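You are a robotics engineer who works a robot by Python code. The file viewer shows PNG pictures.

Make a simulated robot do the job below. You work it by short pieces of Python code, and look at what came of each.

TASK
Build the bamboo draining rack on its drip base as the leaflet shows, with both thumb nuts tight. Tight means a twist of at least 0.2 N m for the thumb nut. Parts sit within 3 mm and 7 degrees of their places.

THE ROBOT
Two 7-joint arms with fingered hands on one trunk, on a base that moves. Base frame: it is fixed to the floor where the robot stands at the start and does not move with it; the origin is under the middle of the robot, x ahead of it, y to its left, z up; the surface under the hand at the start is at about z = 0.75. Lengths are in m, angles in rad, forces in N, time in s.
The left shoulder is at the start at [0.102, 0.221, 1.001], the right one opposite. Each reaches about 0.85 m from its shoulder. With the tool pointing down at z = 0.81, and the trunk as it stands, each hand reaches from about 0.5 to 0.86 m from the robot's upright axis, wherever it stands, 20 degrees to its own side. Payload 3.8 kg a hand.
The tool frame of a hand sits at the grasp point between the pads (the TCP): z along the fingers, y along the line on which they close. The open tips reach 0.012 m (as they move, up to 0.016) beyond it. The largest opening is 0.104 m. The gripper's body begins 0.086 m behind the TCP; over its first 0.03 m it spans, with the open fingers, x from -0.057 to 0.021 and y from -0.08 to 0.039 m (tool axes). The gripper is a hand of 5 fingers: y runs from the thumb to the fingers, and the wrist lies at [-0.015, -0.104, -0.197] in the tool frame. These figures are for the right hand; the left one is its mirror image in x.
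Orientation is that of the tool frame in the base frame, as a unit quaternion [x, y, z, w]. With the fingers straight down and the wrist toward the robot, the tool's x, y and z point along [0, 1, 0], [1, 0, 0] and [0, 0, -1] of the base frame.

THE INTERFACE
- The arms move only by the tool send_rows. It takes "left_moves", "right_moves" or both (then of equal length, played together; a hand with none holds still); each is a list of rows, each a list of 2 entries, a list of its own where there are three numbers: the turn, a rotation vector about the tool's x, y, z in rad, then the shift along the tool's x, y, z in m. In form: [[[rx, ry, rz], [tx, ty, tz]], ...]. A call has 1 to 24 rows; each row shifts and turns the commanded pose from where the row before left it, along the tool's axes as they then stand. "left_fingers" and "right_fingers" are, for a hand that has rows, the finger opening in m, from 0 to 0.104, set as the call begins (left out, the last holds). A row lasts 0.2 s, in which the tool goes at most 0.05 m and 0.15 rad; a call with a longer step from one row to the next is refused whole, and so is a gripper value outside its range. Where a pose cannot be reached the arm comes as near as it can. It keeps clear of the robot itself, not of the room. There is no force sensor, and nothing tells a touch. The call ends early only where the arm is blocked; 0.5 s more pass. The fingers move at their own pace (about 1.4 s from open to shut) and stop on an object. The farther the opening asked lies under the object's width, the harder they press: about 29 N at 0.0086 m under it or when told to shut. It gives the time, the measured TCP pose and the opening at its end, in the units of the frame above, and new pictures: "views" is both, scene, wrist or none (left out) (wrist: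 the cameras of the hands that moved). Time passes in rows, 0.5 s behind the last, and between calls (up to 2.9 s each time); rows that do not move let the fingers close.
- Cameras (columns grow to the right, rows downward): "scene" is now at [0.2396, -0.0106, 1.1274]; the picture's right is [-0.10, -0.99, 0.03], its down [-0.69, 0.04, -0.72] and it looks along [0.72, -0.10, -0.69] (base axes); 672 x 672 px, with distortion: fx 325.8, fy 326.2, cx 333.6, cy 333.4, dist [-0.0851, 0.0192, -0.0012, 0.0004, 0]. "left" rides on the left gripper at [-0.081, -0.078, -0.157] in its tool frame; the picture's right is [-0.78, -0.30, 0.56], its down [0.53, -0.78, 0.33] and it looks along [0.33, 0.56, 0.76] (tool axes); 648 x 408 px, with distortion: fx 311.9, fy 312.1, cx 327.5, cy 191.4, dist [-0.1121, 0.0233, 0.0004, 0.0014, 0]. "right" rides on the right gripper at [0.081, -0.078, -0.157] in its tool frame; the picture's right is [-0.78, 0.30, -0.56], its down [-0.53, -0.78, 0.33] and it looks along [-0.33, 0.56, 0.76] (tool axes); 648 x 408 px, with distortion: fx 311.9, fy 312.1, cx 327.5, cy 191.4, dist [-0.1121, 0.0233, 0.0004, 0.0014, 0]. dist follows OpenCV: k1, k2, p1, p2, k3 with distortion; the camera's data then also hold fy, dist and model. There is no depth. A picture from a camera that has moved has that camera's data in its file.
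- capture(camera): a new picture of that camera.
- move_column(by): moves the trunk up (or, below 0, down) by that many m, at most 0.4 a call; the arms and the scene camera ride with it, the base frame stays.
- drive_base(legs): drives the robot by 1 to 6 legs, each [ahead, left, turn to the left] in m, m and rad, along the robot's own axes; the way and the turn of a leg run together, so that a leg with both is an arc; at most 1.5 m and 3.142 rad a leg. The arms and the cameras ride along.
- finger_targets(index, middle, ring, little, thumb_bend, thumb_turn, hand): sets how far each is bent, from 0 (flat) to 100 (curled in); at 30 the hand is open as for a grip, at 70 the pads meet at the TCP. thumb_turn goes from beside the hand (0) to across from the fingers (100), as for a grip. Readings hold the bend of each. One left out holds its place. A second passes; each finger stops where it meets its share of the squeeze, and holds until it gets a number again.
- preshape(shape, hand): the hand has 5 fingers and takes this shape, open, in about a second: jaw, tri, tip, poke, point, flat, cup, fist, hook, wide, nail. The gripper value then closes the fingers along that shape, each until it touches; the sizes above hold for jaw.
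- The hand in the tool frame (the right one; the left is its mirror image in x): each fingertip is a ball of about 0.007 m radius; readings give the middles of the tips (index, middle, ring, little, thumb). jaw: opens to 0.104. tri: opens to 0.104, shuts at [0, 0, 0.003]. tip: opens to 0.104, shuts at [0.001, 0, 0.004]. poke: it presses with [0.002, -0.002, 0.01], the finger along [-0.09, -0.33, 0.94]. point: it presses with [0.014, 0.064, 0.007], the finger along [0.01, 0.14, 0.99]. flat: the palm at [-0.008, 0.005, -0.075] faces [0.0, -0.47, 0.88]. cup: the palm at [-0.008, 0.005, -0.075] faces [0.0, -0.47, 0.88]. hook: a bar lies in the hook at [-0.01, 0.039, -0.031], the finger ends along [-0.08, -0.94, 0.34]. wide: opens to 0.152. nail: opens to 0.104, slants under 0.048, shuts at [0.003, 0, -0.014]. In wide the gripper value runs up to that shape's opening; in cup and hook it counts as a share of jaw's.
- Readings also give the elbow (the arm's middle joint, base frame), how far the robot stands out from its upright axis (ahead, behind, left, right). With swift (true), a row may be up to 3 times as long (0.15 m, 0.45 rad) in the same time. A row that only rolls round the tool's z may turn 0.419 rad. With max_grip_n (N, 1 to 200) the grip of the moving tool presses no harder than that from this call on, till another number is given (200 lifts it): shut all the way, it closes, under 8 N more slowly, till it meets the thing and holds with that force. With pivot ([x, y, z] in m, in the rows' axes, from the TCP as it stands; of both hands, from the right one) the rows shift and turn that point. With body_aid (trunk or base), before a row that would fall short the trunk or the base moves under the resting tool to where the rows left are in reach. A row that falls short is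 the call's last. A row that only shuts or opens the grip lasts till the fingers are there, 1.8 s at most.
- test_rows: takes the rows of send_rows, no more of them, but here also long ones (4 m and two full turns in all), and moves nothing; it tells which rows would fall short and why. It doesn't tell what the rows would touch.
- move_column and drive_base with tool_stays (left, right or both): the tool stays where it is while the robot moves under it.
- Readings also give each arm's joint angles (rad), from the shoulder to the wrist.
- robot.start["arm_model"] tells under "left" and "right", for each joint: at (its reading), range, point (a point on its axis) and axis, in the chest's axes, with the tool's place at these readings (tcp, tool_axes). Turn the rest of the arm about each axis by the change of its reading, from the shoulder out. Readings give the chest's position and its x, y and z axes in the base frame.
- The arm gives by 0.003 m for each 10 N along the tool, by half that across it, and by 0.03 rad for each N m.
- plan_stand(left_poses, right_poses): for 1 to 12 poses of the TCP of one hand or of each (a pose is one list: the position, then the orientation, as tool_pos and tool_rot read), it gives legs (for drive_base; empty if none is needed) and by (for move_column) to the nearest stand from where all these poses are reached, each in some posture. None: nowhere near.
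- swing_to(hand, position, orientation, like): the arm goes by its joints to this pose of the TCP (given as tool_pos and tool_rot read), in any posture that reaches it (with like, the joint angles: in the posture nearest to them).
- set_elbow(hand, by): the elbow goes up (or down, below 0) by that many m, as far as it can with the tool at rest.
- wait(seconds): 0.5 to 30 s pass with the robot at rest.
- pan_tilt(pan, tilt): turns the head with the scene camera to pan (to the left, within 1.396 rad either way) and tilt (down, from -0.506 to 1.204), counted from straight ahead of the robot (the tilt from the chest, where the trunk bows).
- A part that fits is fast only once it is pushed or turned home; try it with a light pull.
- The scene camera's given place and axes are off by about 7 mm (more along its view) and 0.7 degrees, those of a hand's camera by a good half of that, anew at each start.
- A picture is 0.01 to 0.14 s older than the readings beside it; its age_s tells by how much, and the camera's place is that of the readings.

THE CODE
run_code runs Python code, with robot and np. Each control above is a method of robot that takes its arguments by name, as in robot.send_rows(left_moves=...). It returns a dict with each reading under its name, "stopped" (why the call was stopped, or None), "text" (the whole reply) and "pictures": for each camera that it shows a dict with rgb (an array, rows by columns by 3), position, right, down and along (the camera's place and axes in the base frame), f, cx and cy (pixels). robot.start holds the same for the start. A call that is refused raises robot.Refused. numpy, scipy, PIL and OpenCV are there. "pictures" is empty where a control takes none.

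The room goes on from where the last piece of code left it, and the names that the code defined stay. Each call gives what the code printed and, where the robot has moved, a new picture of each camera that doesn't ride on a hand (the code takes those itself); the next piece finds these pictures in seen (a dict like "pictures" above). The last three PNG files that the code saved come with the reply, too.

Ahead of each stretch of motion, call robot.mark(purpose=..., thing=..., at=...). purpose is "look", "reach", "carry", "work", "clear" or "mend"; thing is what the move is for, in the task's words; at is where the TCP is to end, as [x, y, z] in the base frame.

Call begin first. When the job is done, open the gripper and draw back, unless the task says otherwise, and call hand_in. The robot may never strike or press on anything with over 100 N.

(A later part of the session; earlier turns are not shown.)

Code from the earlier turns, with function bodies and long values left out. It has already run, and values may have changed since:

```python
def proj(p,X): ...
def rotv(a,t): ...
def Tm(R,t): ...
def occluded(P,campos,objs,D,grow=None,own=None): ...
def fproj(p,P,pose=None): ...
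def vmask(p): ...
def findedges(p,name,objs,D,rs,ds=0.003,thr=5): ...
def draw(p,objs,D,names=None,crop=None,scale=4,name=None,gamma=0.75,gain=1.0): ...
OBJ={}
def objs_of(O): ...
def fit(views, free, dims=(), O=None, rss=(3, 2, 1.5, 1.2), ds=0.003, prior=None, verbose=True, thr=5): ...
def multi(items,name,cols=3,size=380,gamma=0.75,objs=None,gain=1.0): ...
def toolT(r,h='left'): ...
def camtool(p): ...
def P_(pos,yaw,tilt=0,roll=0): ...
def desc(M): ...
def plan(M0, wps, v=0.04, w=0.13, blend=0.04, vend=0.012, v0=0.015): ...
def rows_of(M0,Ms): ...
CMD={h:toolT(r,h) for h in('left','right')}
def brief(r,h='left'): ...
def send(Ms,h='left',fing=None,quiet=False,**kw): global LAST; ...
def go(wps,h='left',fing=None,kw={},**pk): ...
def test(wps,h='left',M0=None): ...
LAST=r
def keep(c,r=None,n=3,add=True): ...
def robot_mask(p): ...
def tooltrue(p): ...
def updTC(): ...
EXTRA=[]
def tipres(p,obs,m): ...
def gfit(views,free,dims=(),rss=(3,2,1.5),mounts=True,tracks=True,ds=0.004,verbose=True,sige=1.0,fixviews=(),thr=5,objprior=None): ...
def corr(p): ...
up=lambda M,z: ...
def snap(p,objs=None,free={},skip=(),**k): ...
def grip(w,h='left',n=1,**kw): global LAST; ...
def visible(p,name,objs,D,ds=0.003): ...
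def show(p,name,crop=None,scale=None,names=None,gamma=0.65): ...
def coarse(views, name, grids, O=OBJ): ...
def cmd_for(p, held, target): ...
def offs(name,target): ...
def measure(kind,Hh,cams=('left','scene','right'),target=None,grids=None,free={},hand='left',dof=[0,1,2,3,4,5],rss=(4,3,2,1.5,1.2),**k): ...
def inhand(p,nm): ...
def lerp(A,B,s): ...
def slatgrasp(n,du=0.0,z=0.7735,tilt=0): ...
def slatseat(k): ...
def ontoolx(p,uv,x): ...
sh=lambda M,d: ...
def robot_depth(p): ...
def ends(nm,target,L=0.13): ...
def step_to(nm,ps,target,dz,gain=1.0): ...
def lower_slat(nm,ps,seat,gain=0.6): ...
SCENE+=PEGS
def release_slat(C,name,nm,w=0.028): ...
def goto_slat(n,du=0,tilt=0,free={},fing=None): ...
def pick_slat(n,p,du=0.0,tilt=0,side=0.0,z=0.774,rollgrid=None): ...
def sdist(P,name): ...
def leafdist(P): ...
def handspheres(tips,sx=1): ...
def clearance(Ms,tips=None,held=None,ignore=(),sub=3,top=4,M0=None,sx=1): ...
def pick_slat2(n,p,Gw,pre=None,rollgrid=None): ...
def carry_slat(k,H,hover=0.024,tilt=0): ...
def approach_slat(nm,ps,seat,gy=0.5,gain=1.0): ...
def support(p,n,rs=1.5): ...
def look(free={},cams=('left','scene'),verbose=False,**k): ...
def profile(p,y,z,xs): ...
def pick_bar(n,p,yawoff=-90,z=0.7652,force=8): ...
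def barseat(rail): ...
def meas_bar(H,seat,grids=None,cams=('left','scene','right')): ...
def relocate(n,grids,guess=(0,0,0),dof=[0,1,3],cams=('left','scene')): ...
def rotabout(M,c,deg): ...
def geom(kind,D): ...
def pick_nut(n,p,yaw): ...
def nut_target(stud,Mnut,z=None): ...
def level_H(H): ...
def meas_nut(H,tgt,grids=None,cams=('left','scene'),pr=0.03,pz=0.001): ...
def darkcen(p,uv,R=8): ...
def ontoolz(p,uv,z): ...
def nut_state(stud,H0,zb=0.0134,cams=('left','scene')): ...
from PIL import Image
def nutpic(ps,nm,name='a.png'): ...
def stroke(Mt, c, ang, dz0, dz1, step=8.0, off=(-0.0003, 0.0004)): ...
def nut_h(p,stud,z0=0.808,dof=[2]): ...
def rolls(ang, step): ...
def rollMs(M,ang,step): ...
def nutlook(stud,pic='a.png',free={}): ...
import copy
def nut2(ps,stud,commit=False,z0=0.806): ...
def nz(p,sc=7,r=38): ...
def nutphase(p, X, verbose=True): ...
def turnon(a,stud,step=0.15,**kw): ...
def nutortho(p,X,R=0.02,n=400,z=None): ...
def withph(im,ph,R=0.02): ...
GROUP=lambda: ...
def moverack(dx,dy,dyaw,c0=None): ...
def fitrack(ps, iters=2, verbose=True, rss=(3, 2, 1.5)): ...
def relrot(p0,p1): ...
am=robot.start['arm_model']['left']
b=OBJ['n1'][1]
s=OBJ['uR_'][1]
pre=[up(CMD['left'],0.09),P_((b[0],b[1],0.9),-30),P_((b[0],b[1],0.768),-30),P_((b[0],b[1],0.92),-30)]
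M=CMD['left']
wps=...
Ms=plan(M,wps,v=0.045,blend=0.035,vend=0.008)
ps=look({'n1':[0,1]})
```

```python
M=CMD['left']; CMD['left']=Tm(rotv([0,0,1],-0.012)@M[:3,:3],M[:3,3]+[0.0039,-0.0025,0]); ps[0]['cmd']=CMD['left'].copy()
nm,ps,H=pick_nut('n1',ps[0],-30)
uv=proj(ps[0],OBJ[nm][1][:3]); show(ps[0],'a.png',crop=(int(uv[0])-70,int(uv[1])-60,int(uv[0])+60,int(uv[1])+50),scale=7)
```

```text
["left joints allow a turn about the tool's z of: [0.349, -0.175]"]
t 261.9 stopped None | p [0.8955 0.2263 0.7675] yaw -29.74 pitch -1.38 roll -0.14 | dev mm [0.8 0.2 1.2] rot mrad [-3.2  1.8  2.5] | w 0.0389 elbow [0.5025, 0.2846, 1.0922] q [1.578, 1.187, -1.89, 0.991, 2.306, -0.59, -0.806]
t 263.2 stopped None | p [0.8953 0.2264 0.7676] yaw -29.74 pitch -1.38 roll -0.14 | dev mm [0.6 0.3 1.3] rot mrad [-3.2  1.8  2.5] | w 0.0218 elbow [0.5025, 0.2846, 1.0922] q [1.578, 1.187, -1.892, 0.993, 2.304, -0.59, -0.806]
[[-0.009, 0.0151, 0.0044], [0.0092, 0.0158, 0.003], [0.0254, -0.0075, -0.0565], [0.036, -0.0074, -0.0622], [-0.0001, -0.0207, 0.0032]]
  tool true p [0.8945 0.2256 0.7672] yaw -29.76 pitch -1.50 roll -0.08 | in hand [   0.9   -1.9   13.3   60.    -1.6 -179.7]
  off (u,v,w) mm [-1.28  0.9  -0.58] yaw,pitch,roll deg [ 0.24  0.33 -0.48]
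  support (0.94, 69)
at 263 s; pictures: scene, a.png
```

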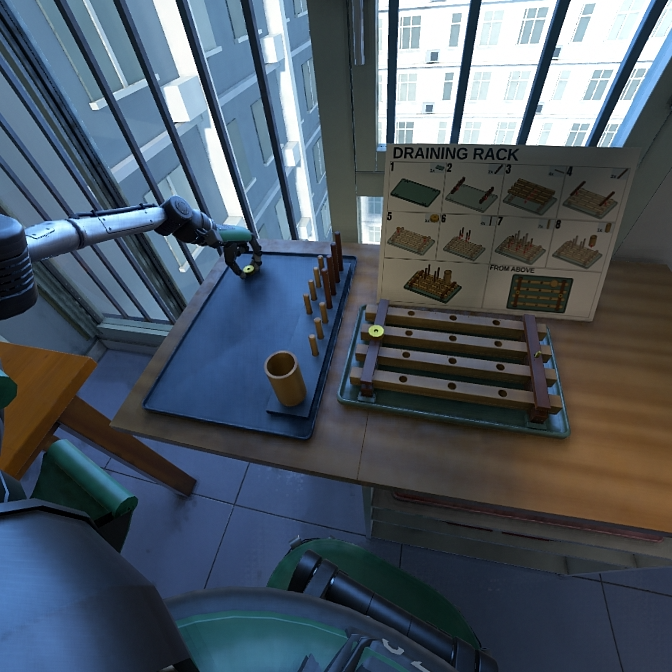

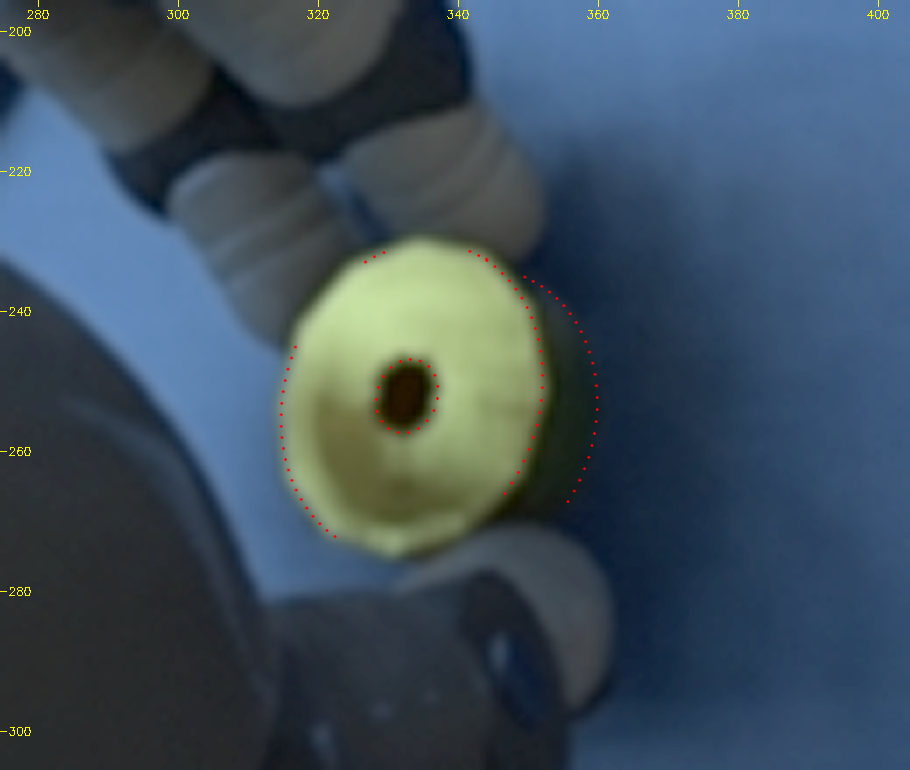

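```python
pr=[keep(c_,add=False) for c_ in ('scene','right')]; EXTRA.extend(pr)
for p in pr: p['objs']=list(SCENE)
fitrack(pr,1)
sav=copy.deepcopy({n:OBJ[n] for n in ('uR_','BR','RR')})
gfit(pr,{'uR_':[0,1],'BR':[0,1,3],'RR':[0,1,3]},mounts=False,tracks=False,ds=0.001,thr=3)
print(sav)
s=OBJ['uR_'][1]
M=CMD['left'].copy()
T_=P_((s[0],s[1],0.8164+0.0134+0.018),52,1.5)
wps=[up(M,0.05),P_((0.84,0.14,0.915),-22,1.5),P_((0.74,-0.08,0.915),5,1.5),P_((s[0]+0.002,s[1]+0.02,0.885),46,1.5),T_]
Ms=[M]+plan(M,wps,v=0.045,blend=0.04,vend=0.006,v0=0.006); print(len(Ms)); _=clearance(Ms,held=('nut',H),M0=M)
t=robot.test_rows(left_moves=rows_of(M,Ms[1::2])); print(t['text'][:200])
```

```text
rack moved [-0.2  -0.18 -0.05] rest [('S0', [-0.4, 0.0, -0.0]), ('S1', [-0.3, -0.2, 0.0]), ('S2', [-0.0, -0.3, -0.1]), ('S3', [-0.1, -0.2, -0.1]), ('BL', [0.3, 0.3, -0.3]), ('BR', [0.1, 0.0, -0.1]), ('RL', [0.8, -0.3, -0.1]), ('RR', [-0.4, -0.3, 0.1]), ('base', [0.0, -0.5, -0.1])]
uR_ [ 0.6823 -0.3591  0.8164] deg [-1.12  0.    0.  ] sd [0.4 0.3]
BR [ 0.6826 -0.358   0.7975] deg [-2.93 -0.01  0.  ] sd [0.2 0.1 1.2]
RR [ 0.682  -0.3594  0.7602] deg [-2.41  0.    0.  ] sd [0.3 0.2 2.1]
scene d [-0.1 -0.3  0.5 -0.8  0.  -0.3]
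right d [ 0.1  0.1  0.4 -1.3  1.8 -1.7]
edges 12668 mad 0.18
{'uR_': ['stud', array([ 0.6823, -0.3586,  0.8164, -0.0195,  0.    ,  0.    ])], 'BR': ['bar', array([ 0.6821, -0.3583,  0.7975, -0.0499, -0.0002,  0.    ])], 'RR': ['rail', array([ 0.682 , -0.3593,  0.7602, -0.0447,  0.    ,  0.    ])]}
21
  clearance mm [(24.4, 'uR_', 'f0', 1.0), (30.7, 'BR', 'f0', 1.0), (38.9, 'q1', 'f0', 0.46), (40.5, 'S1', 'th', 1.0)]
every row is in reach
left fingertips at the last pose, as now bent (base frame): [[0.7, -0.349, 0.854], [0.687, -0.337, 0.855], [0.659, -0.346, 0.914], [0.649, -0.34, 0.92], [0.67, -0.371, 0.855]]
at 263 s; pictures: scene
```

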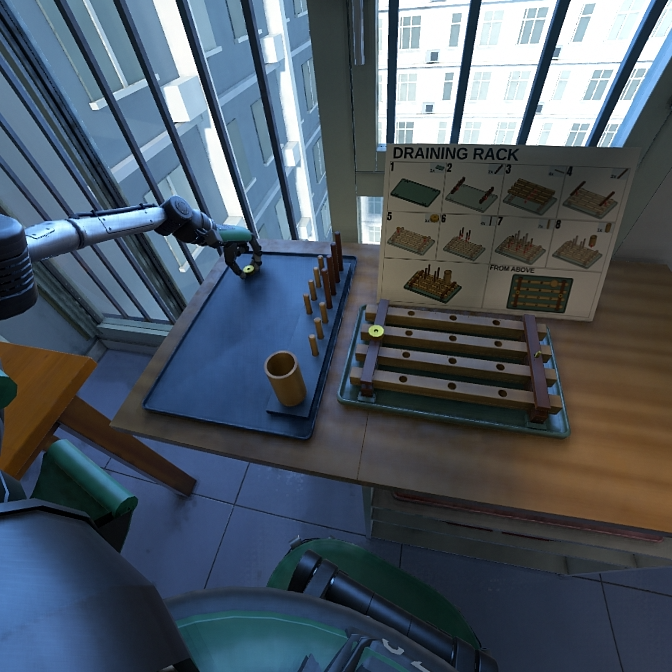

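```python
robot.mark(purpose='carry',thing='thumb nut',at=[float(s[0]),float(s[1]),0.822])
send(Ms)
print(LAST['left_fingertips'])
nm,ps,H,off=nut_state('uR_',H)
show(ps[0],'a.png',scale=2)
uv=proj(ps[0],OBJ[nm][1][:3]); show(ps[0],'b.png',crop=(int(uv[0])-60,int(uv[1])-50,int(uv[0])+70,int(uv[1])+50),scale=7)
```

```text
["left joints allow a turn about the tool's z of: [3.491, 0.0]"]
t 267.9 stopped None | p [ 0.6842 -0.3606  0.8502] yaw 52.08 pitch -1.27 roll -0.17 | dev mm [ 1.9 -1.5  2.4] rot mrad [-5.   0.1  1.3] | w 0.0196 elbow [0.5161, -0.1238, 1.0887] q [1.625, -0.332, -1.686, 0.756, 1.045, -1.881, 2.257]
[[-0.0097, 0.0149, 0.0029], [0.0095, 0.0152, 0.0041], [0.0244, -0.0052, -0.0653], [0.0375, -0.0051, -0.0709], [-0.001, -0.0182, 0.0038]]
  tool p [ 0.6853 -0.3587  0.8502] yaw 52.11 pitch -1.33 roll -0.19 hole px [332.  249.7] in hand [ 0.9 -0.3 13.4] | nut bottom - stud top mm [ 2.27  0.9  20.44]
at 268 s; pictures: scene, a.png, b.png
```

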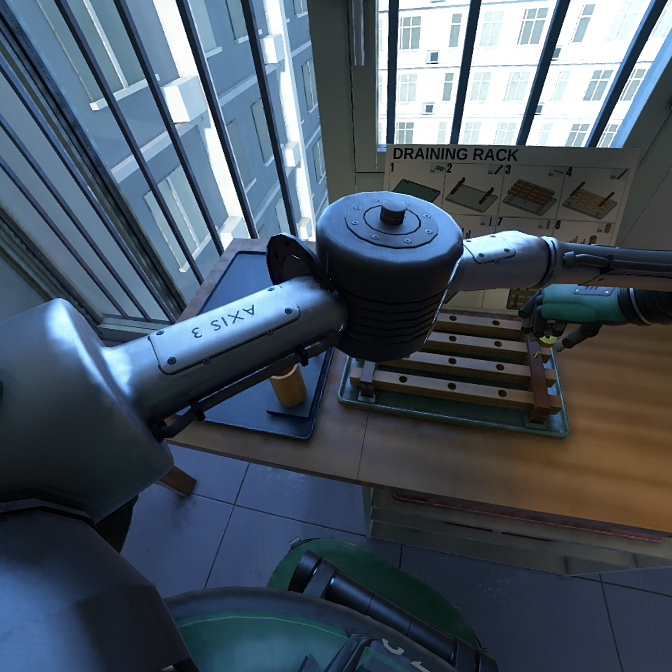

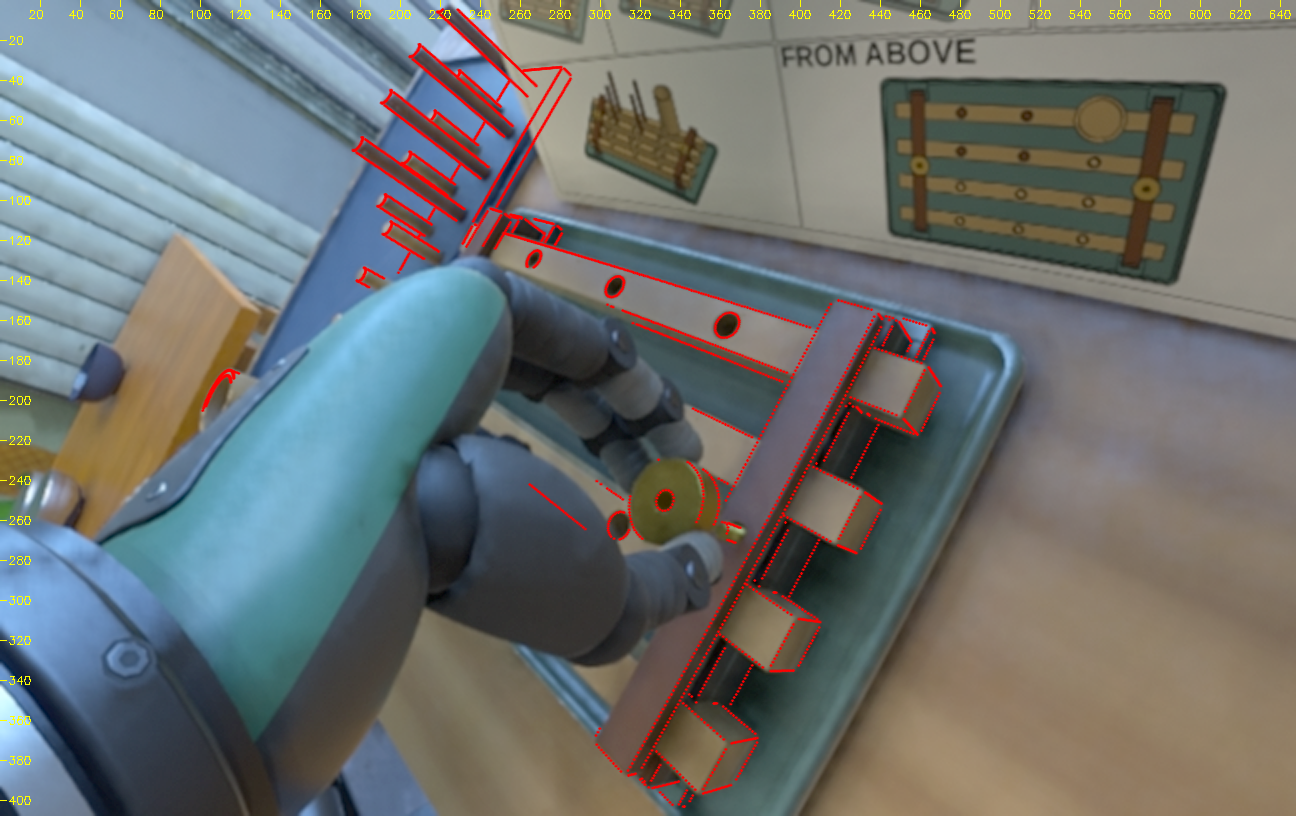

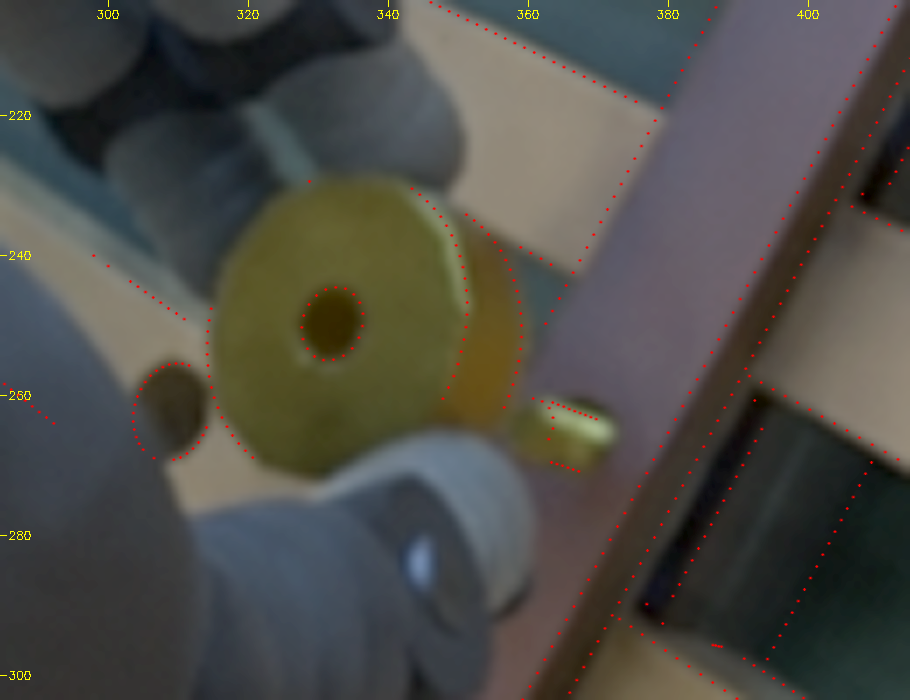

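```python
C=sh(CMD['left'],[-off[0],-off[1],0.0022-off[2]])
go(C,v=0.008,vend=0.002,v0=0.005)
nm,ps,H,off=nut_state('uR_',H)
if np.hypot(*off[:2])<0.0011:
    C=sh(CMD['left'],[-off[0]*0.7,-off[1]*0.7,-0.0098-off[2]])
    go(C,v=0.0025,vend=0.002,v0=0.002)
    nm,ps,H,off=nut_state('uR_',H)
print(LAST['left_fingertips'])
uv=proj(ps[0],OBJ[nm][1][:3]); show(ps[0],'b.png',crop=(int(uv[0])-60,int(uv[1])-50,int(uv[0])+70,int(uv[1])+50),scale=7)
```

```text
["left joints allow a turn about the tool's z of: [3.491, 0.0]"]
t 269.7 stopped None | p [ 0.6814 -0.3593  0.8324] yaw 52.08 pitch -1.27 roll -0.17 | dev mm [1.4 0.7 2.8] rot mrad [-5.   0.1  1.3] | w 0.0201 elbow [0.5124, -0.1246, 1.0805] q [1.588, -0.342, -1.698, 0.74, 1.026, -1.857, 2.267]
  tool p [ 0.6823 -0.3601  0.8326] yaw 52.06 pitch -1.31 roll -0.31 hole px [332.4 250.7] in hand [ 0.8 -1.  13.4] | nut bottom - stud top mm [-1.09 -1.06  2.8 ]
[[-0.0069, 0.0142, 0.0029], [0.0072, 0.0142, 0.0028], [0.0244, -0.0052, -0.0653], [0.0375, -0.0051, -0.0709], [0.0006, -0.0193, 0.003]]
at 270 s; pictures: scene, b.png
```

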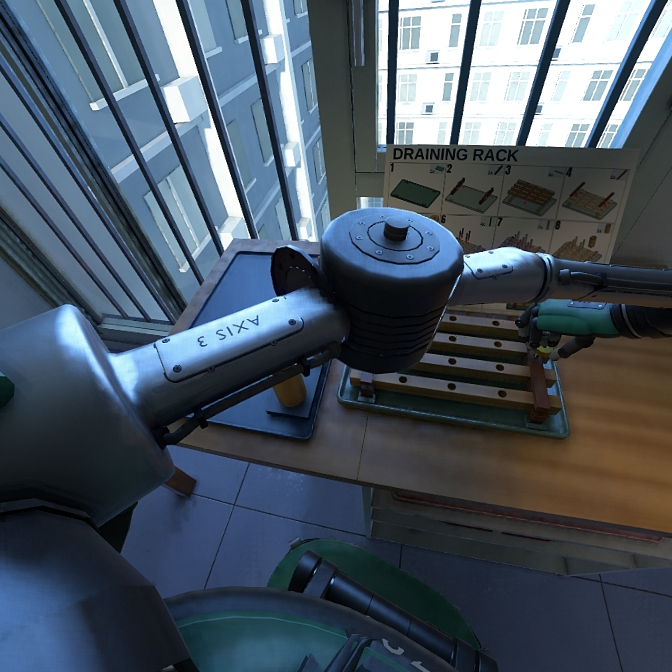

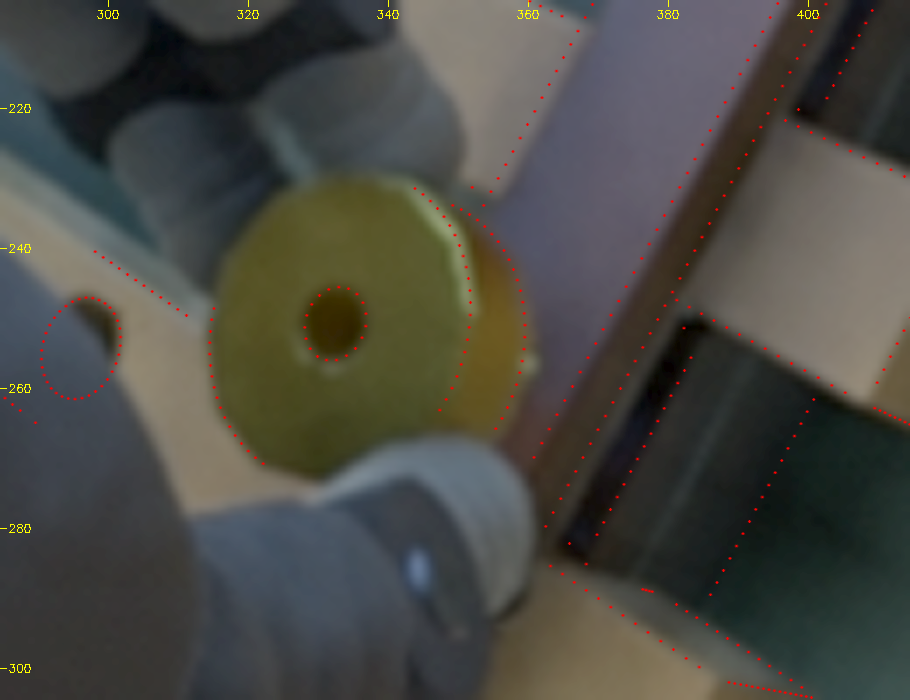

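```python
C1=sh(CMD['left'],[0.0010,0.0010,-0.001])
C2=sh(C1,[0,0,-0.0045])
send([lerp(CMD['left'],C1,0.6),C1]+plan(C1,[C2],v=0.002,vend=0.002,v0=0.0015))
nm,ps,H,off=nut_state('uR_',H)
print(LAST['left_fingertips'])
uv=proj(ps[0],OBJ[nm][1][:3]); show(ps[0],'b.png',crop=(int(uv[0])-60,int(uv[1])-50,int(uv[0])+70,int(uv[1])+50),scale=7)
```

```text
["left joints allow a turn about the tool's z of: [3.491, 0.0]"]
t 271.0 stopped None | p [ 0.6828 -0.3585  0.8273] yaw 52.08 pitch -1.27 roll -0.17 | dev mm [1.8 0.5 3.2] rot mrad [-5.   0.1  1.3] | w 0.0201 elbow [0.5132, -0.1215, 1.0784] q [1.578, -0.344, -1.702, 0.731, 1.019, -1.848, 2.267]
  tool p [ 0.6832 -0.3594  0.8272] yaw 52.05 pitch -1.35 roll -0.27 hole px [332.4 250.8] in hand [ 0.8 -1.1 13.4] | nut bottom - stud top mm [-0.17 -0.45 -2.58]
[[-0.0069, 0.0142, 0.0029], [0.0072, 0.0142, 0.0028], [0.0244, -0.0052, -0.0653], [0.0375, -0.0051, -0.0709], [0.0006, -0.0193, 0.003]]
at 271 s; pictures: scene, b.png
```

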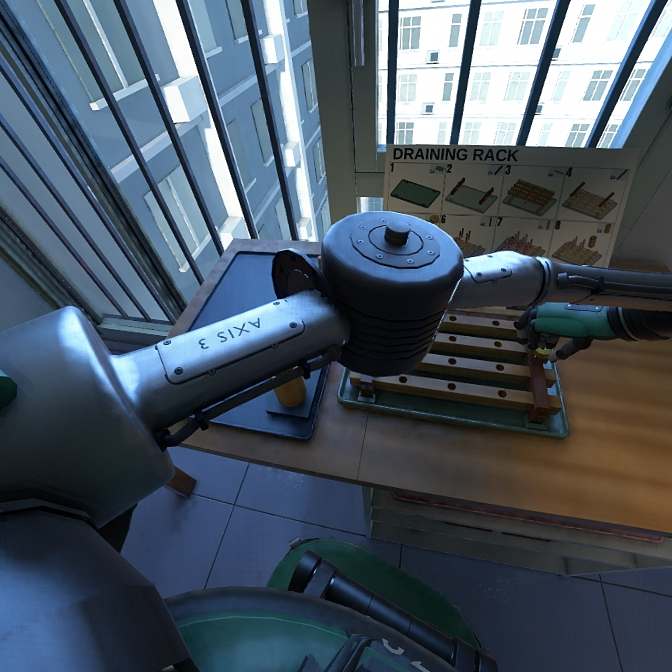

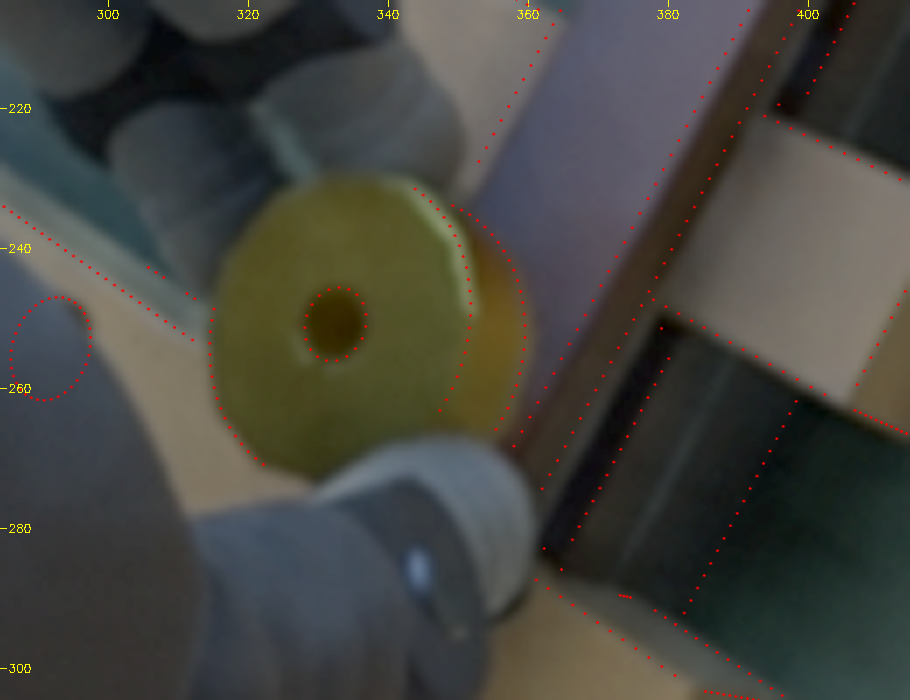

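```python
c=OBJ['uR_'][1][:2].copy()
Mt=tooltrue(ps[0])
C2=sh(CMD['left'],[0,0.0002,-0.0070])
M1=plan(CMD['left'],[C2],v=0.003,vend=0.002,v0=0.002)
keepC=CMD['left'].copy(); CMD['left']=C2
Mw=Tm(C2[:3,:3],[Mt[0,3]+0.0002,Mt[1,3]+0.0004,0.8221])
M2=stroke(Mw,c,196,-0.004,-0.004,off=(-0.001,0.0005)); CMD['left']=keepC
robot.mark(purpose='work',thing='thumb nut',at=[float(v) for v in M2[-1][:3,3]])
send(M1,quiet=False); nm,ps,H,off=nut_state('uR_',H); q=nut_h(ps[0],'uR_'); nutphase(q,OBJ['nt'][1][:3])
send(M2)
print(LAST['left_fingertips']); pe=look(); qs=nut2(pe,'uR_',z0=0.808); nutphase(qs[0],OBJ['nt'][1][:3]); q=nut_h(pe[0],'uR_')
show(qs[0],'a.png',scale=2)
```

```text
["left joints allow a turn about the tool's z of: [3.316, 0.0]"]
t 272.0 stopped None | p [ 0.681  -0.359   0.8207] yaw 52.08 pitch -1.27 roll -0.17 | dev mm [-0.  -0.2  3.6] rot mrad [-5.   0.1  1.3] | w 0.0205 elbow [0.5129, -0.1242, 1.0732] q [1.566, -0.349, -1.707, 0.721, 1.012, -1.838, 2.267]
  tool p [ 0.6831 -0.3592  0.821 ] yaw 52.06 pitch -1.42 roll -0.30 hole px [331.6 250.3] in hand [ 1.3 -0.5 13.4] | nut bottom - stud top mm [-0.28  0.46 -8.79]
   t 272.0 nut [ 0.6823 -0.3591  0.8087] gap to bar mm 4.22 (0.78, 63)
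   t 272.0 corner angle (mod 30) 29.5 contrast 0.055 tool yaw 52.1
["left joints allow a turn about the tool's z of: [0.0, -3.491]"]
t 278.1 stopped None | p [ 0.6808 -0.359   0.8207] yaw -143.74 pitch -1.69 roll -0.04 | dev mm [ 0.6 -0.6  2.6] rot mrad [-1.4  3.1  4.4] | w 0.0189 elbow [0.5451, -0.0791, 1.062] q [1.518, -0.161, -1.398, 0.401, 1.969, -1.527, -1.712]
[[-0.0098, 0.015, 0.0034], [0.0095, 0.0145, 0.0029], [0.0244, -0.0052, -0.0653], [0.0375, -0.0051, -0.0709], [-0.0002, -0.0184, 0.0034]]
  tool true p [ 0.6808 -0.3584  0.8205] yaw -143.88 pitch -1.85 roll -0.04
  t 278.1 nut [ 0.6822 -0.3587  0.8089] gap 4.42 [(0.77, 62), (0.98, 55)] in hand [ 0.6 -1.4 11.4]
    [('S0', [0.1, -0.3, 0.1]), ('S1', [-0.1, -0.4, 0.2]), ('S2', [0.2, -0.3, 0.0]), ('S3', [-0.1, -0.2, -0.1]), ('BL', [0.3, 0.5, -0.1]), ('BR', [1.1, -0.4, -0.1]), ('RL', [0.9, -0.4, -0.1]), ('RR', [0.5, -0.3, -0.0]), ('base', [0.1, -0.7, -0.1])]
   t 278.1 corner angle (mod 30) 14.3 contrast 0.034 tool yaw -143.8
   t 278.1 nut [ 0.6823 -0.3591  0.8079] gap to bar mm 3.36 (0.7, 60)
at 278 s; pictures: scene, a.png
```

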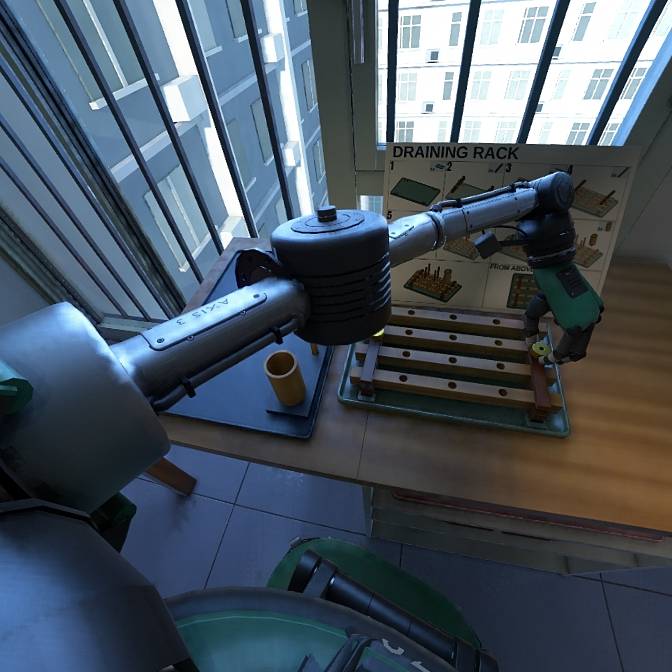

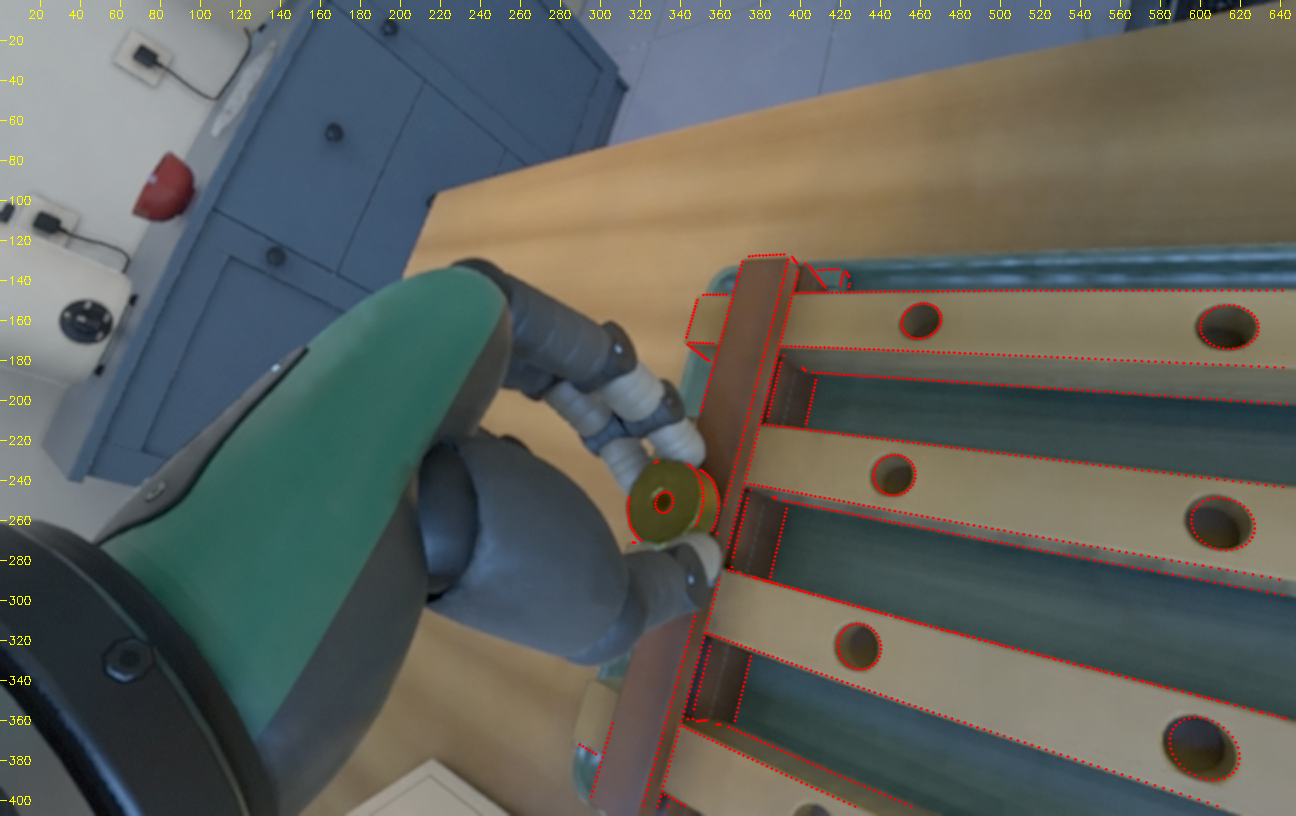

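```python
LOG=[]
def cycle(A,ang,stud,zn,force=10,fwd=None):
    send([CMD['left'].copy(),A]+rollMs(A,-ang,0.28),fing=0.036,quiet=True)
    ps=look(); qs=nut2(ps,stud,z0=zn); X=OBJ['nt'][1][:3].copy(); ph=nutphase(qs[0],X); Mt=tooltrue(qs[0]); LOG.append(ps)
    if np.hypot(*(Mt[:2,3]-X[:2]))>0.0035: raise RuntimeError('off centre')
    dz=np.clip(zn+0.0134-Mt[2,3],-0.002,0.001); B=sh(CMD['left'],[0,0,dz])
    send([B,B,B]+rollMs(B,ang if fwd is None else fwd,0.25),fing=0.0,max_grip_n=force,quiet=True)
    print('  ',LAST['left_grip_width'],LAST['left_fingertips']); pe=look(); qs=nut2(pe,stud,z0=zn-0.0005); nutphase(qs[0],OBJ['nt'][1][:3]); LOG.append(pe); return pe,qs
A=P_((0.6811,-0.3587,0.8188),-142)
robot.mark(purpose='work',thing='thumb nut',at=[0.6823,-0.3589,0.820])
zn=0.8082
for k in range(3):
    pe,qs=cycle(A,194,'uR_',zn); zn-=0.00053; A=CMD['left'].copy(); print('CMD',desc(A))
show(qs[0],'a.png',scale=2)
```

```text
["left joints allow a turn about the tool's z of: [3.316, 0.0]"]
  tool true p [ 0.6822 -0.3596  0.8207] yaw 52.18 pitch -0.13 roll -0.23
  t 282.8 nut [ 0.6822 -0.3598  0.8086] gap 4.05 [(0.75, 114), (0.84, 51)] in hand [-0.  -0.1 11.7]
    [('S0', [-0.1, -0.2, 0.0]), ('S1', [0.1, -0.4, 0.0]), ('S2', [0.6, -0.4, -0.2]), ('S3', [0.0, -0.1, -0.2]), ('BL', [0.5, 0.2, 0.1]), ('BR', [-0.2, -1.0, -0.5]), ('RL', [0.1, -0.5, -0.1]), ('RR', [-0.1, 0.2, -0.1]), ('base', [0.3, -0.1, -0.1])]
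   t 282.8 corner angle (mod 30) 11.3 contrast 0.045 tool yaw 52.2
["left joints allow a turn about the tool's z of: [0.0, -3.491]"]
   0.0183 [[-0.0093, 0.0146, 0.0044], [0.0082, 0.0155, 0.0033], [0.026, -0.0036, -0.0657], [0.0369, -0.006, -0.0706], [-0.0004, -0.0176, 0.003]]
  tool true p [ 0.6803 -0.3579  0.8206] yaw -141.98 pitch -0.37 roll 0.33
  t 287.1 nut [ 0.6823 -0.3589  0.8084] gap 3.93 [(0.84, 58), (1.0, 51)] in hand [ 1.4 -0.9 12.3]
    [('S0', [0.1, -0.2, 0.1]), ('S1', [0.0, -0.3, 0.2]), ('S2', [0.4, -0.2, 0.0]), ('S3', [0.1, -0.1, -0.1]), ('BL', [0.4, 0.5, 0.1]), ('BR', [1.1, -0.6, -0.1]), ('RL', [1.0, -0.4, -0.2]), ('RR', [0.8, -0.2, -0.0]), ('base', [0.2, -0.5, -0.1])]
   t 287.1 corner angle (mod 30) 11.5 contrast 0.023 tool yaw -141.9
CMD p [ 0.6811 -0.3587  0.8198] yaw -142.00 pitch 0.00 roll 0.00
["left joints allow a turn about the tool's z of: [3.316, 0.0]"]
  tool true p [ 0.6823 -0.359   0.8218] yaw 52.17 pitch -0.07 roll 0.00
  t 291.8 nut [ 0.6822 -0.3595  0.8077] gap 3.20 [(0.88, 114), (0.91, 67)] in hand [-0.2 -0.5 13.8]
    [('S0', [-0.1, -0.0, 0.1]), ('S1', [0.2, -0.2, 0.0]), ('S2', [0.6, -0.2, -0.1]), ('S3', [0.0, 0.0, -0.2]), ('BL', [0.6, 0.1, 0.0]), ('BR', [0.1, -1.1, -0.5]), ('RL', [0.3, -0.2, -0.2]), ('RR', [-0.1, 0.3, -0.2]), ('base', [0.0, -0.1, 0.0])]
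   t 291.8 corner angle (mod 30) 12.6 contrast 0.040 tool yaw 52.2
["left joints allow a turn about the tool's z of: [0.0, -3.491]"]
   0.0149 [[-0.0101, 0.0137, 0.005], [0.0092, 0.0138, 0.0037], [0.0253, -0.0048, -0.0659], [0.0363, -0.0044, -0.071], [-0.0013, -0.0181, 0.0025]]
  tool true p [ 0.6811 -0.3583  0.8204] yaw -141.95 pitch -0.56 roll 0.24
  t 296.8 nut [ 0.682  -0.3578  0.8075] gap 3.04 [(0.8, 56), (0.96, 53)] in hand [-0.3 -1.4 13.1]
    [('S0', [-0.1, -0.2, 0.1]), ('S1', [-0.2, -0.4, 0.1]), ('S2', [0.2, -0.4, -0.0]), ('S3', [-0.2, -0.3, -0.1]), ('BL', [0.2, 0.6, -0.0]), ('BR', [0.7, -0.7, -0.1]), ('RL', [0.3, -0.4, -0.3]), ('RR', [0.2, 0.1, 0.1]), ('base', [0.0, -0.4, -0.1])]
   t 296.8 corner angle (mod 30) 27.7 contrast 0.047 tool yaw -141.9
CMD p [ 0.6811 -0.3587  0.8194] yaw -142.00 pitch 0.00 roll 0.00
["left joints allow a turn about the tool's z of: [3.316, 0.0]"]
  tool true p [ 0.6833 -0.359   0.821 ] yaw 52.33 pitch 0.21 roll -0.14
  t 301.6 nut [ 0.6818 -0.3597  0.8073] gap 2.79 [(0.85, 114), (0.85, 66)] in hand [ 0.5 -1.2 13.3]
    [('S0', [-0.3, -0.2, 0.0]), ('S1', [-0.1, -0.4, -0.0]), ('S2', [0.4, -0.4, -0.2]), ('S3', [-0.2, -0.2, -0.3]), ('BL', [0.6, -0.2, 0.2]), ('BR', [-0.1, -1.3, -0.6]), ('RL', [-0.0, -0.5, -0.2]), ('RR', [-0.3, 0.1, -0.1]), ('base', [0.2, -0.1, -0.1])]
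   t 301.6 corner angle (mod 30) 0.9 contrast 0.046 tool yaw 52.3
["left joints allow a turn about the tool's z of: [0.0, -3.491]"]
   0.0168 [[-0.0087, 0.014, 0.0062], [0.0107, 0.0131, 0.0038], [0.025, -0.0039, -0.0648], [0.0372, -0.0054, -0.0708], [-0.0005, -0.0193, 0.0033]]
  tool true p [ 0.6808 -0.3588  0.821 ] yaw -142.03 pitch -0.49 roll 0.20
  t 306.6 nut [ 0.6826 -0.358   0.8067] gap 2.22 [(0.79, 61), (0.95, 60)] in hand [-0.1 -2.1 14.3]
    [('S0', [0.0, -0.4, 0.1]), ('S1', [-0.0, -0.5, 0.2]), ('S2', [0.4, -0.4, 0.0]), ('S3', [0.1, -0.3, -0.1]), ('BL', [0.4, 0.5, 0.2]), ('BR', [0.8, -0.4, -0.1]), ('RL', [0.9, -0.5, -0.2]), ('RR', [0.6, 0.3, 0.2]), ('base', [0.1, -0.6, -0.1])]
   t 306.6 corner angle (mod 30) 22.7 contrast 0.035 tool yaw -142.0
CMD p [ 0.6811 -0.3587  0.8193] yaw -142.00 pitch 0.00 roll 0.00
at 307 s; pictures: scene, a.png
```

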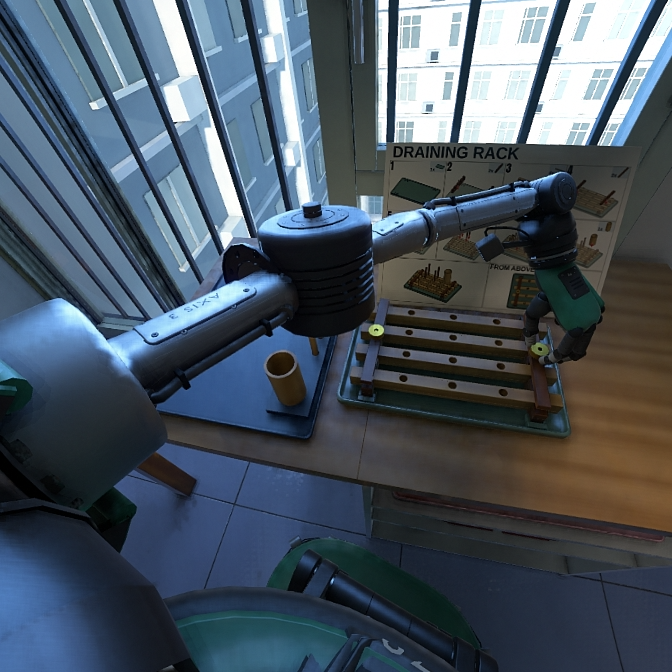

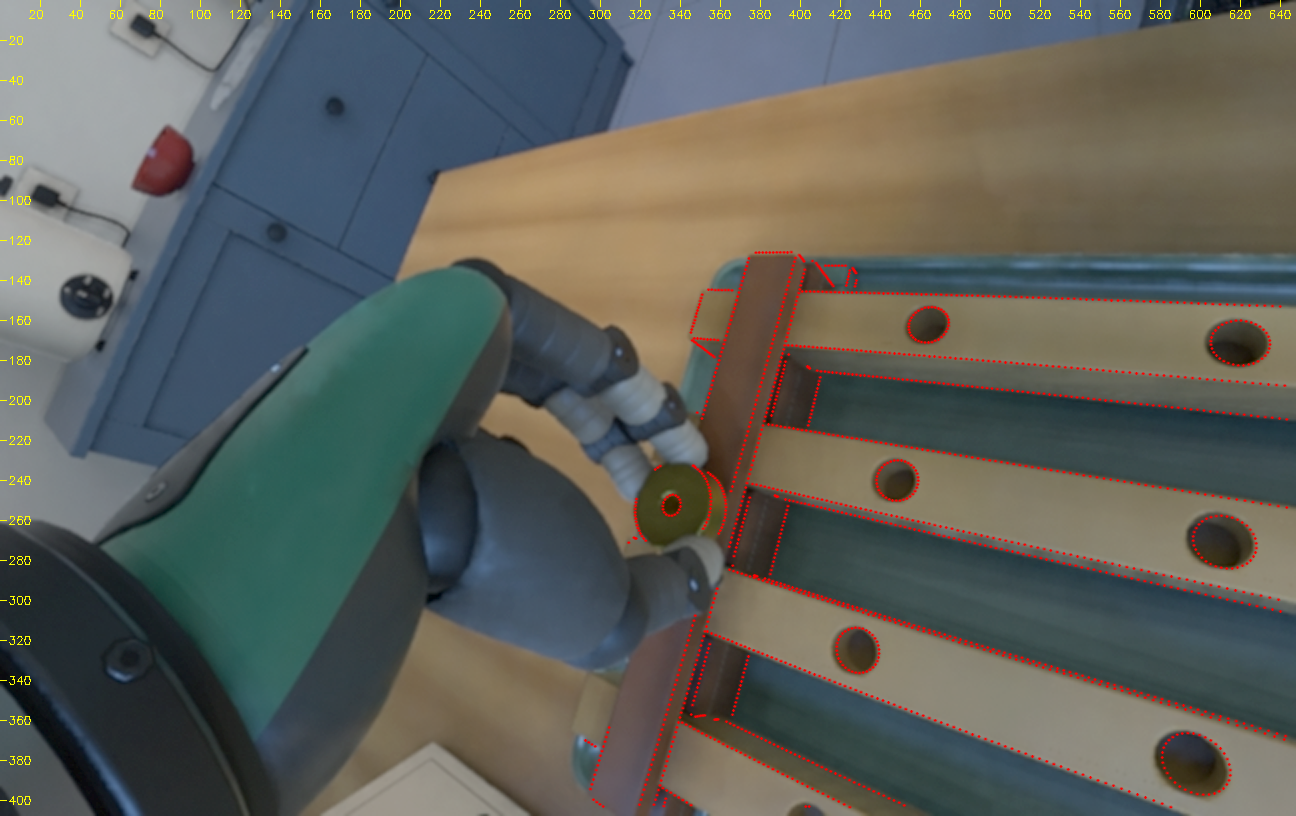

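```python
zn=0.8066
for k in range(3):
    pe,qs=cycle(A,194,'uR_',zn); zn-=0.00053; A=CMD['left'].copy(); print('CMD',desc(A))
Image.fromarray(np.hstack([nz(LOG[-2][0],6,40),nz(pe[0],6,40)])).save('a.png')
```

```text
["left joints allow a turn about the tool's z of: [3.316, 0.0]"]
  tool true p [ 0.6828 -0.3597  0.8209] yaw 52.16 pitch -0.03 roll -0.21
  t 311.4 nut [ 0.682  -0.3602  0.8069] gap 2.41 [(0.83, 114), (0.76, 63)] in hand [ 0.5 -0.4 13.5]
    [('S0', [-0.2, -0.6, -0.0]), ('S1', [-0.0, -0.7, -0.0]), ('S2', [0.4, -0.8, -0.2]), ('S3', [-0.1, -0.5, -0.3]), ('BL', [0.7, -0.1, 0.1]), ('BR', [-0.2, -1.2, -0.6]), ('RL', [0.0, -0.6, -0.1]), ('RR', [-0.1, -0.1, -0.1]), ('base', [0.1, -0.4, -0.1])]
   t 311.4 corner angle (mod 30) 20.0 contrast 0.028 tool yaw 52.1
["left joints allow a turn about the tool's z of: [0.0, -3.491]"]
   0.0192 [[-0.0093, 0.0153, 0.0042], [0.0082, 0.0144, 0.0027], [0.0243, -0.0043, -0.0657], [0.0371, -0.005, -0.0693], [0.0018, -0.0189, 0.0016]]
  tool true p [ 0.6815 -0.3588  0.8204] yaw -142.03 pitch -0.43 roll 0.34
  t 316.3 nut [ 0.6821 -0.3583  0.8064] gap 1.85 [(0.78, 65), (1.0, 61)] in hand [-0.3 -1.2 14.1]
    [('S0', [-0.1, -0.2, 0.0]), ('S1', [-0.2, -0.3, 0.1]), ('S2', [0.2, -0.3, -0.0]), ('S3', [-0.1, -0.3, -0.1]), ('BL', [0.3, 0.5, 0.1]), ('BR', [0.6, -0.3, -0.2]), ('RL', [0.7, -0.5, -0.1]), ('RR', [0.3, 0.2, 0.0]), ('base', [0.1, -0.8, -0.1])]
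   t 316.3 corner angle (mod 30) 26.8 contrast 0.011 tool yaw -142.1
CMD p [ 0.6811 -0.3587  0.8189] yaw -142.00 pitch 0.00 roll 0.00
["left joints allow a turn about the tool's z of: [3.316, 0.0]"]
  tool true p [ 0.6833 -0.3594  0.8206] yaw 52.10 pitch 0.02 roll -0.11
  t 320.9 nut [ 0.682  -0.3599  0.8063] gap 1.81 [(0.82, 115), (0.89, 63)] in hand [ 0.8 -0.7 14.1]
    [('S0', [-0.3, -0.3, -0.0]), ('S1', [-0.1, -0.6, -0.0]), ('S2', [0.4, -0.6, -0.2]), ('S3', [-0.0, -0.3, -0.2]), ('BL', [0.8, -0.3, 0.2]), ('BR', [-0.0, -1.1, -0.6]), ('RL', [0.2, -0.5, -0.1]), ('RR', [-0.2, -0.0, -0.1]), ('base', [0.1, -0.6, 0.0])]
   t 320.9 corner angle (mod 30) 13.8 contrast 0.038 tool yaw 52.1
["left joints allow a turn about the tool's z of: [0.0, -3.491]"]
   0.0167 [[-0.0083, 0.0142, 0.0047], [0.0098, 0.015, 0.0043], [0.0249, -0.0054, -0.065], [0.0364, -0.0053, -0.0704], [-0.0008, -0.0187, 0.0034]]
  tool true p [ 0.6806 -0.3588  0.8195] yaw -142.09 pitch -0.29 roll 0.29
  t 326.2 nut [ 0.6822 -0.359   0.8063] gap 1.79 [(0.82, 61), (0.96, 56)] in hand [ 0.7 -1.6 13.1]
    [('S0', [-0.2, -0.4, 0.0]), ('S1', [-0.3, -0.5, 0.1]), ('S2', [0.1, -0.6, -0.1]), ('S3', [-0.1, -0.2, -0.2]), ('BL', [0.3, 0.3, 0.1]), ('BR', [0.6, -0.2, -0.1]), ('RL', [0.3, -0.5, -0.2]), ('RR', [0.5, -0.3, -0.1]), ('base', [0.1, -0.9, -0.1])]
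   t 326.2 corner angle (mod 30) 27.1 contrast 0.030 tool yaw -142.1
CMD p [ 0.6811 -0.3587  0.818 ] yaw -142.00 pitch 0.00 roll 0.00
["left joints allow a turn about the tool's z of: [3.316, 0.0]"]
  tool true p [ 0.6832 -0.3594  0.8197] yaw 52.26 pitch 0.04 roll 0.27
  t 330.8 nut [ 0.6822 -0.3594  0.8055] gap 1.04 [(0.87, 114), (0.82, 67)] in hand [ 0.7 -0.3 13.9]
    [('S0', [-0.2, -0.1, -0.0]), ('S1', [-0.0, -0.3, -0.0]), ('S2', [0.6, -0.4, -0.3]), ('S3', [-0.0, -0.1, -0.3]), ('BL', [0.8, -0.0, 0.3]), ('BR', [0.0, -0.7, -0.5]), ('RL', [0.1, -0.3, -0.1]), ('RR', [-0.0, 0.3, -0.1]), ('base', [0.3, 0.1, -0.1])]
   t 330.8 corner angle (mod 30) 1.2 contrast 0.024 tool yaw 52.2
["left joints allow a turn about the tool's z of: [0.0, -3.491]"]
   0.0199 [[-0.0091, 0.0165, 0.0038], [0.0084, 0.0152, 0.0033], [0.0254, -0.0043, -0.0653], [0.0367, -0.0051, -0.0698], [-0.0012, -0.0181, 0.0023]]
  tool true p [ 0.6817 -0.3591  0.8184] yaw -141.87 pitch -0.66 roll 0.26
  t 335.9 nut [ 0.6826 -0.3588  0.8057] gap 1.16 [(0.77, 64), (0.94, 65)] in hand [-0.2 -1.2 12.8]
    [('S0', [-0.0, -0.3, 0.0]), ('S1', [-0.1, -0.4, 0.1]), ('S2', [0.3, -0.4, -0.1]), ('S3', [0.0, -0.3, -0.2]), ('BL', [0.4, 0.5, 0.1]), ('BR', [0.7, -0.4, -0.1]), ('RL', [0.7, -0.5, -0.0]), ('RR', [0.7, -0.2, -0.0]), ('base', [0.2, -0.6, -0.0])]
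   t 335.9 corner angle (mod 30) 21.5 contrast 0.039 tool yaw -141.9
CMD p [ 0.6811 -0.3587  0.8175] yaw -142.00 pitch 0.00 roll 0.00
at 336 s; pictures: scene, a.png
```

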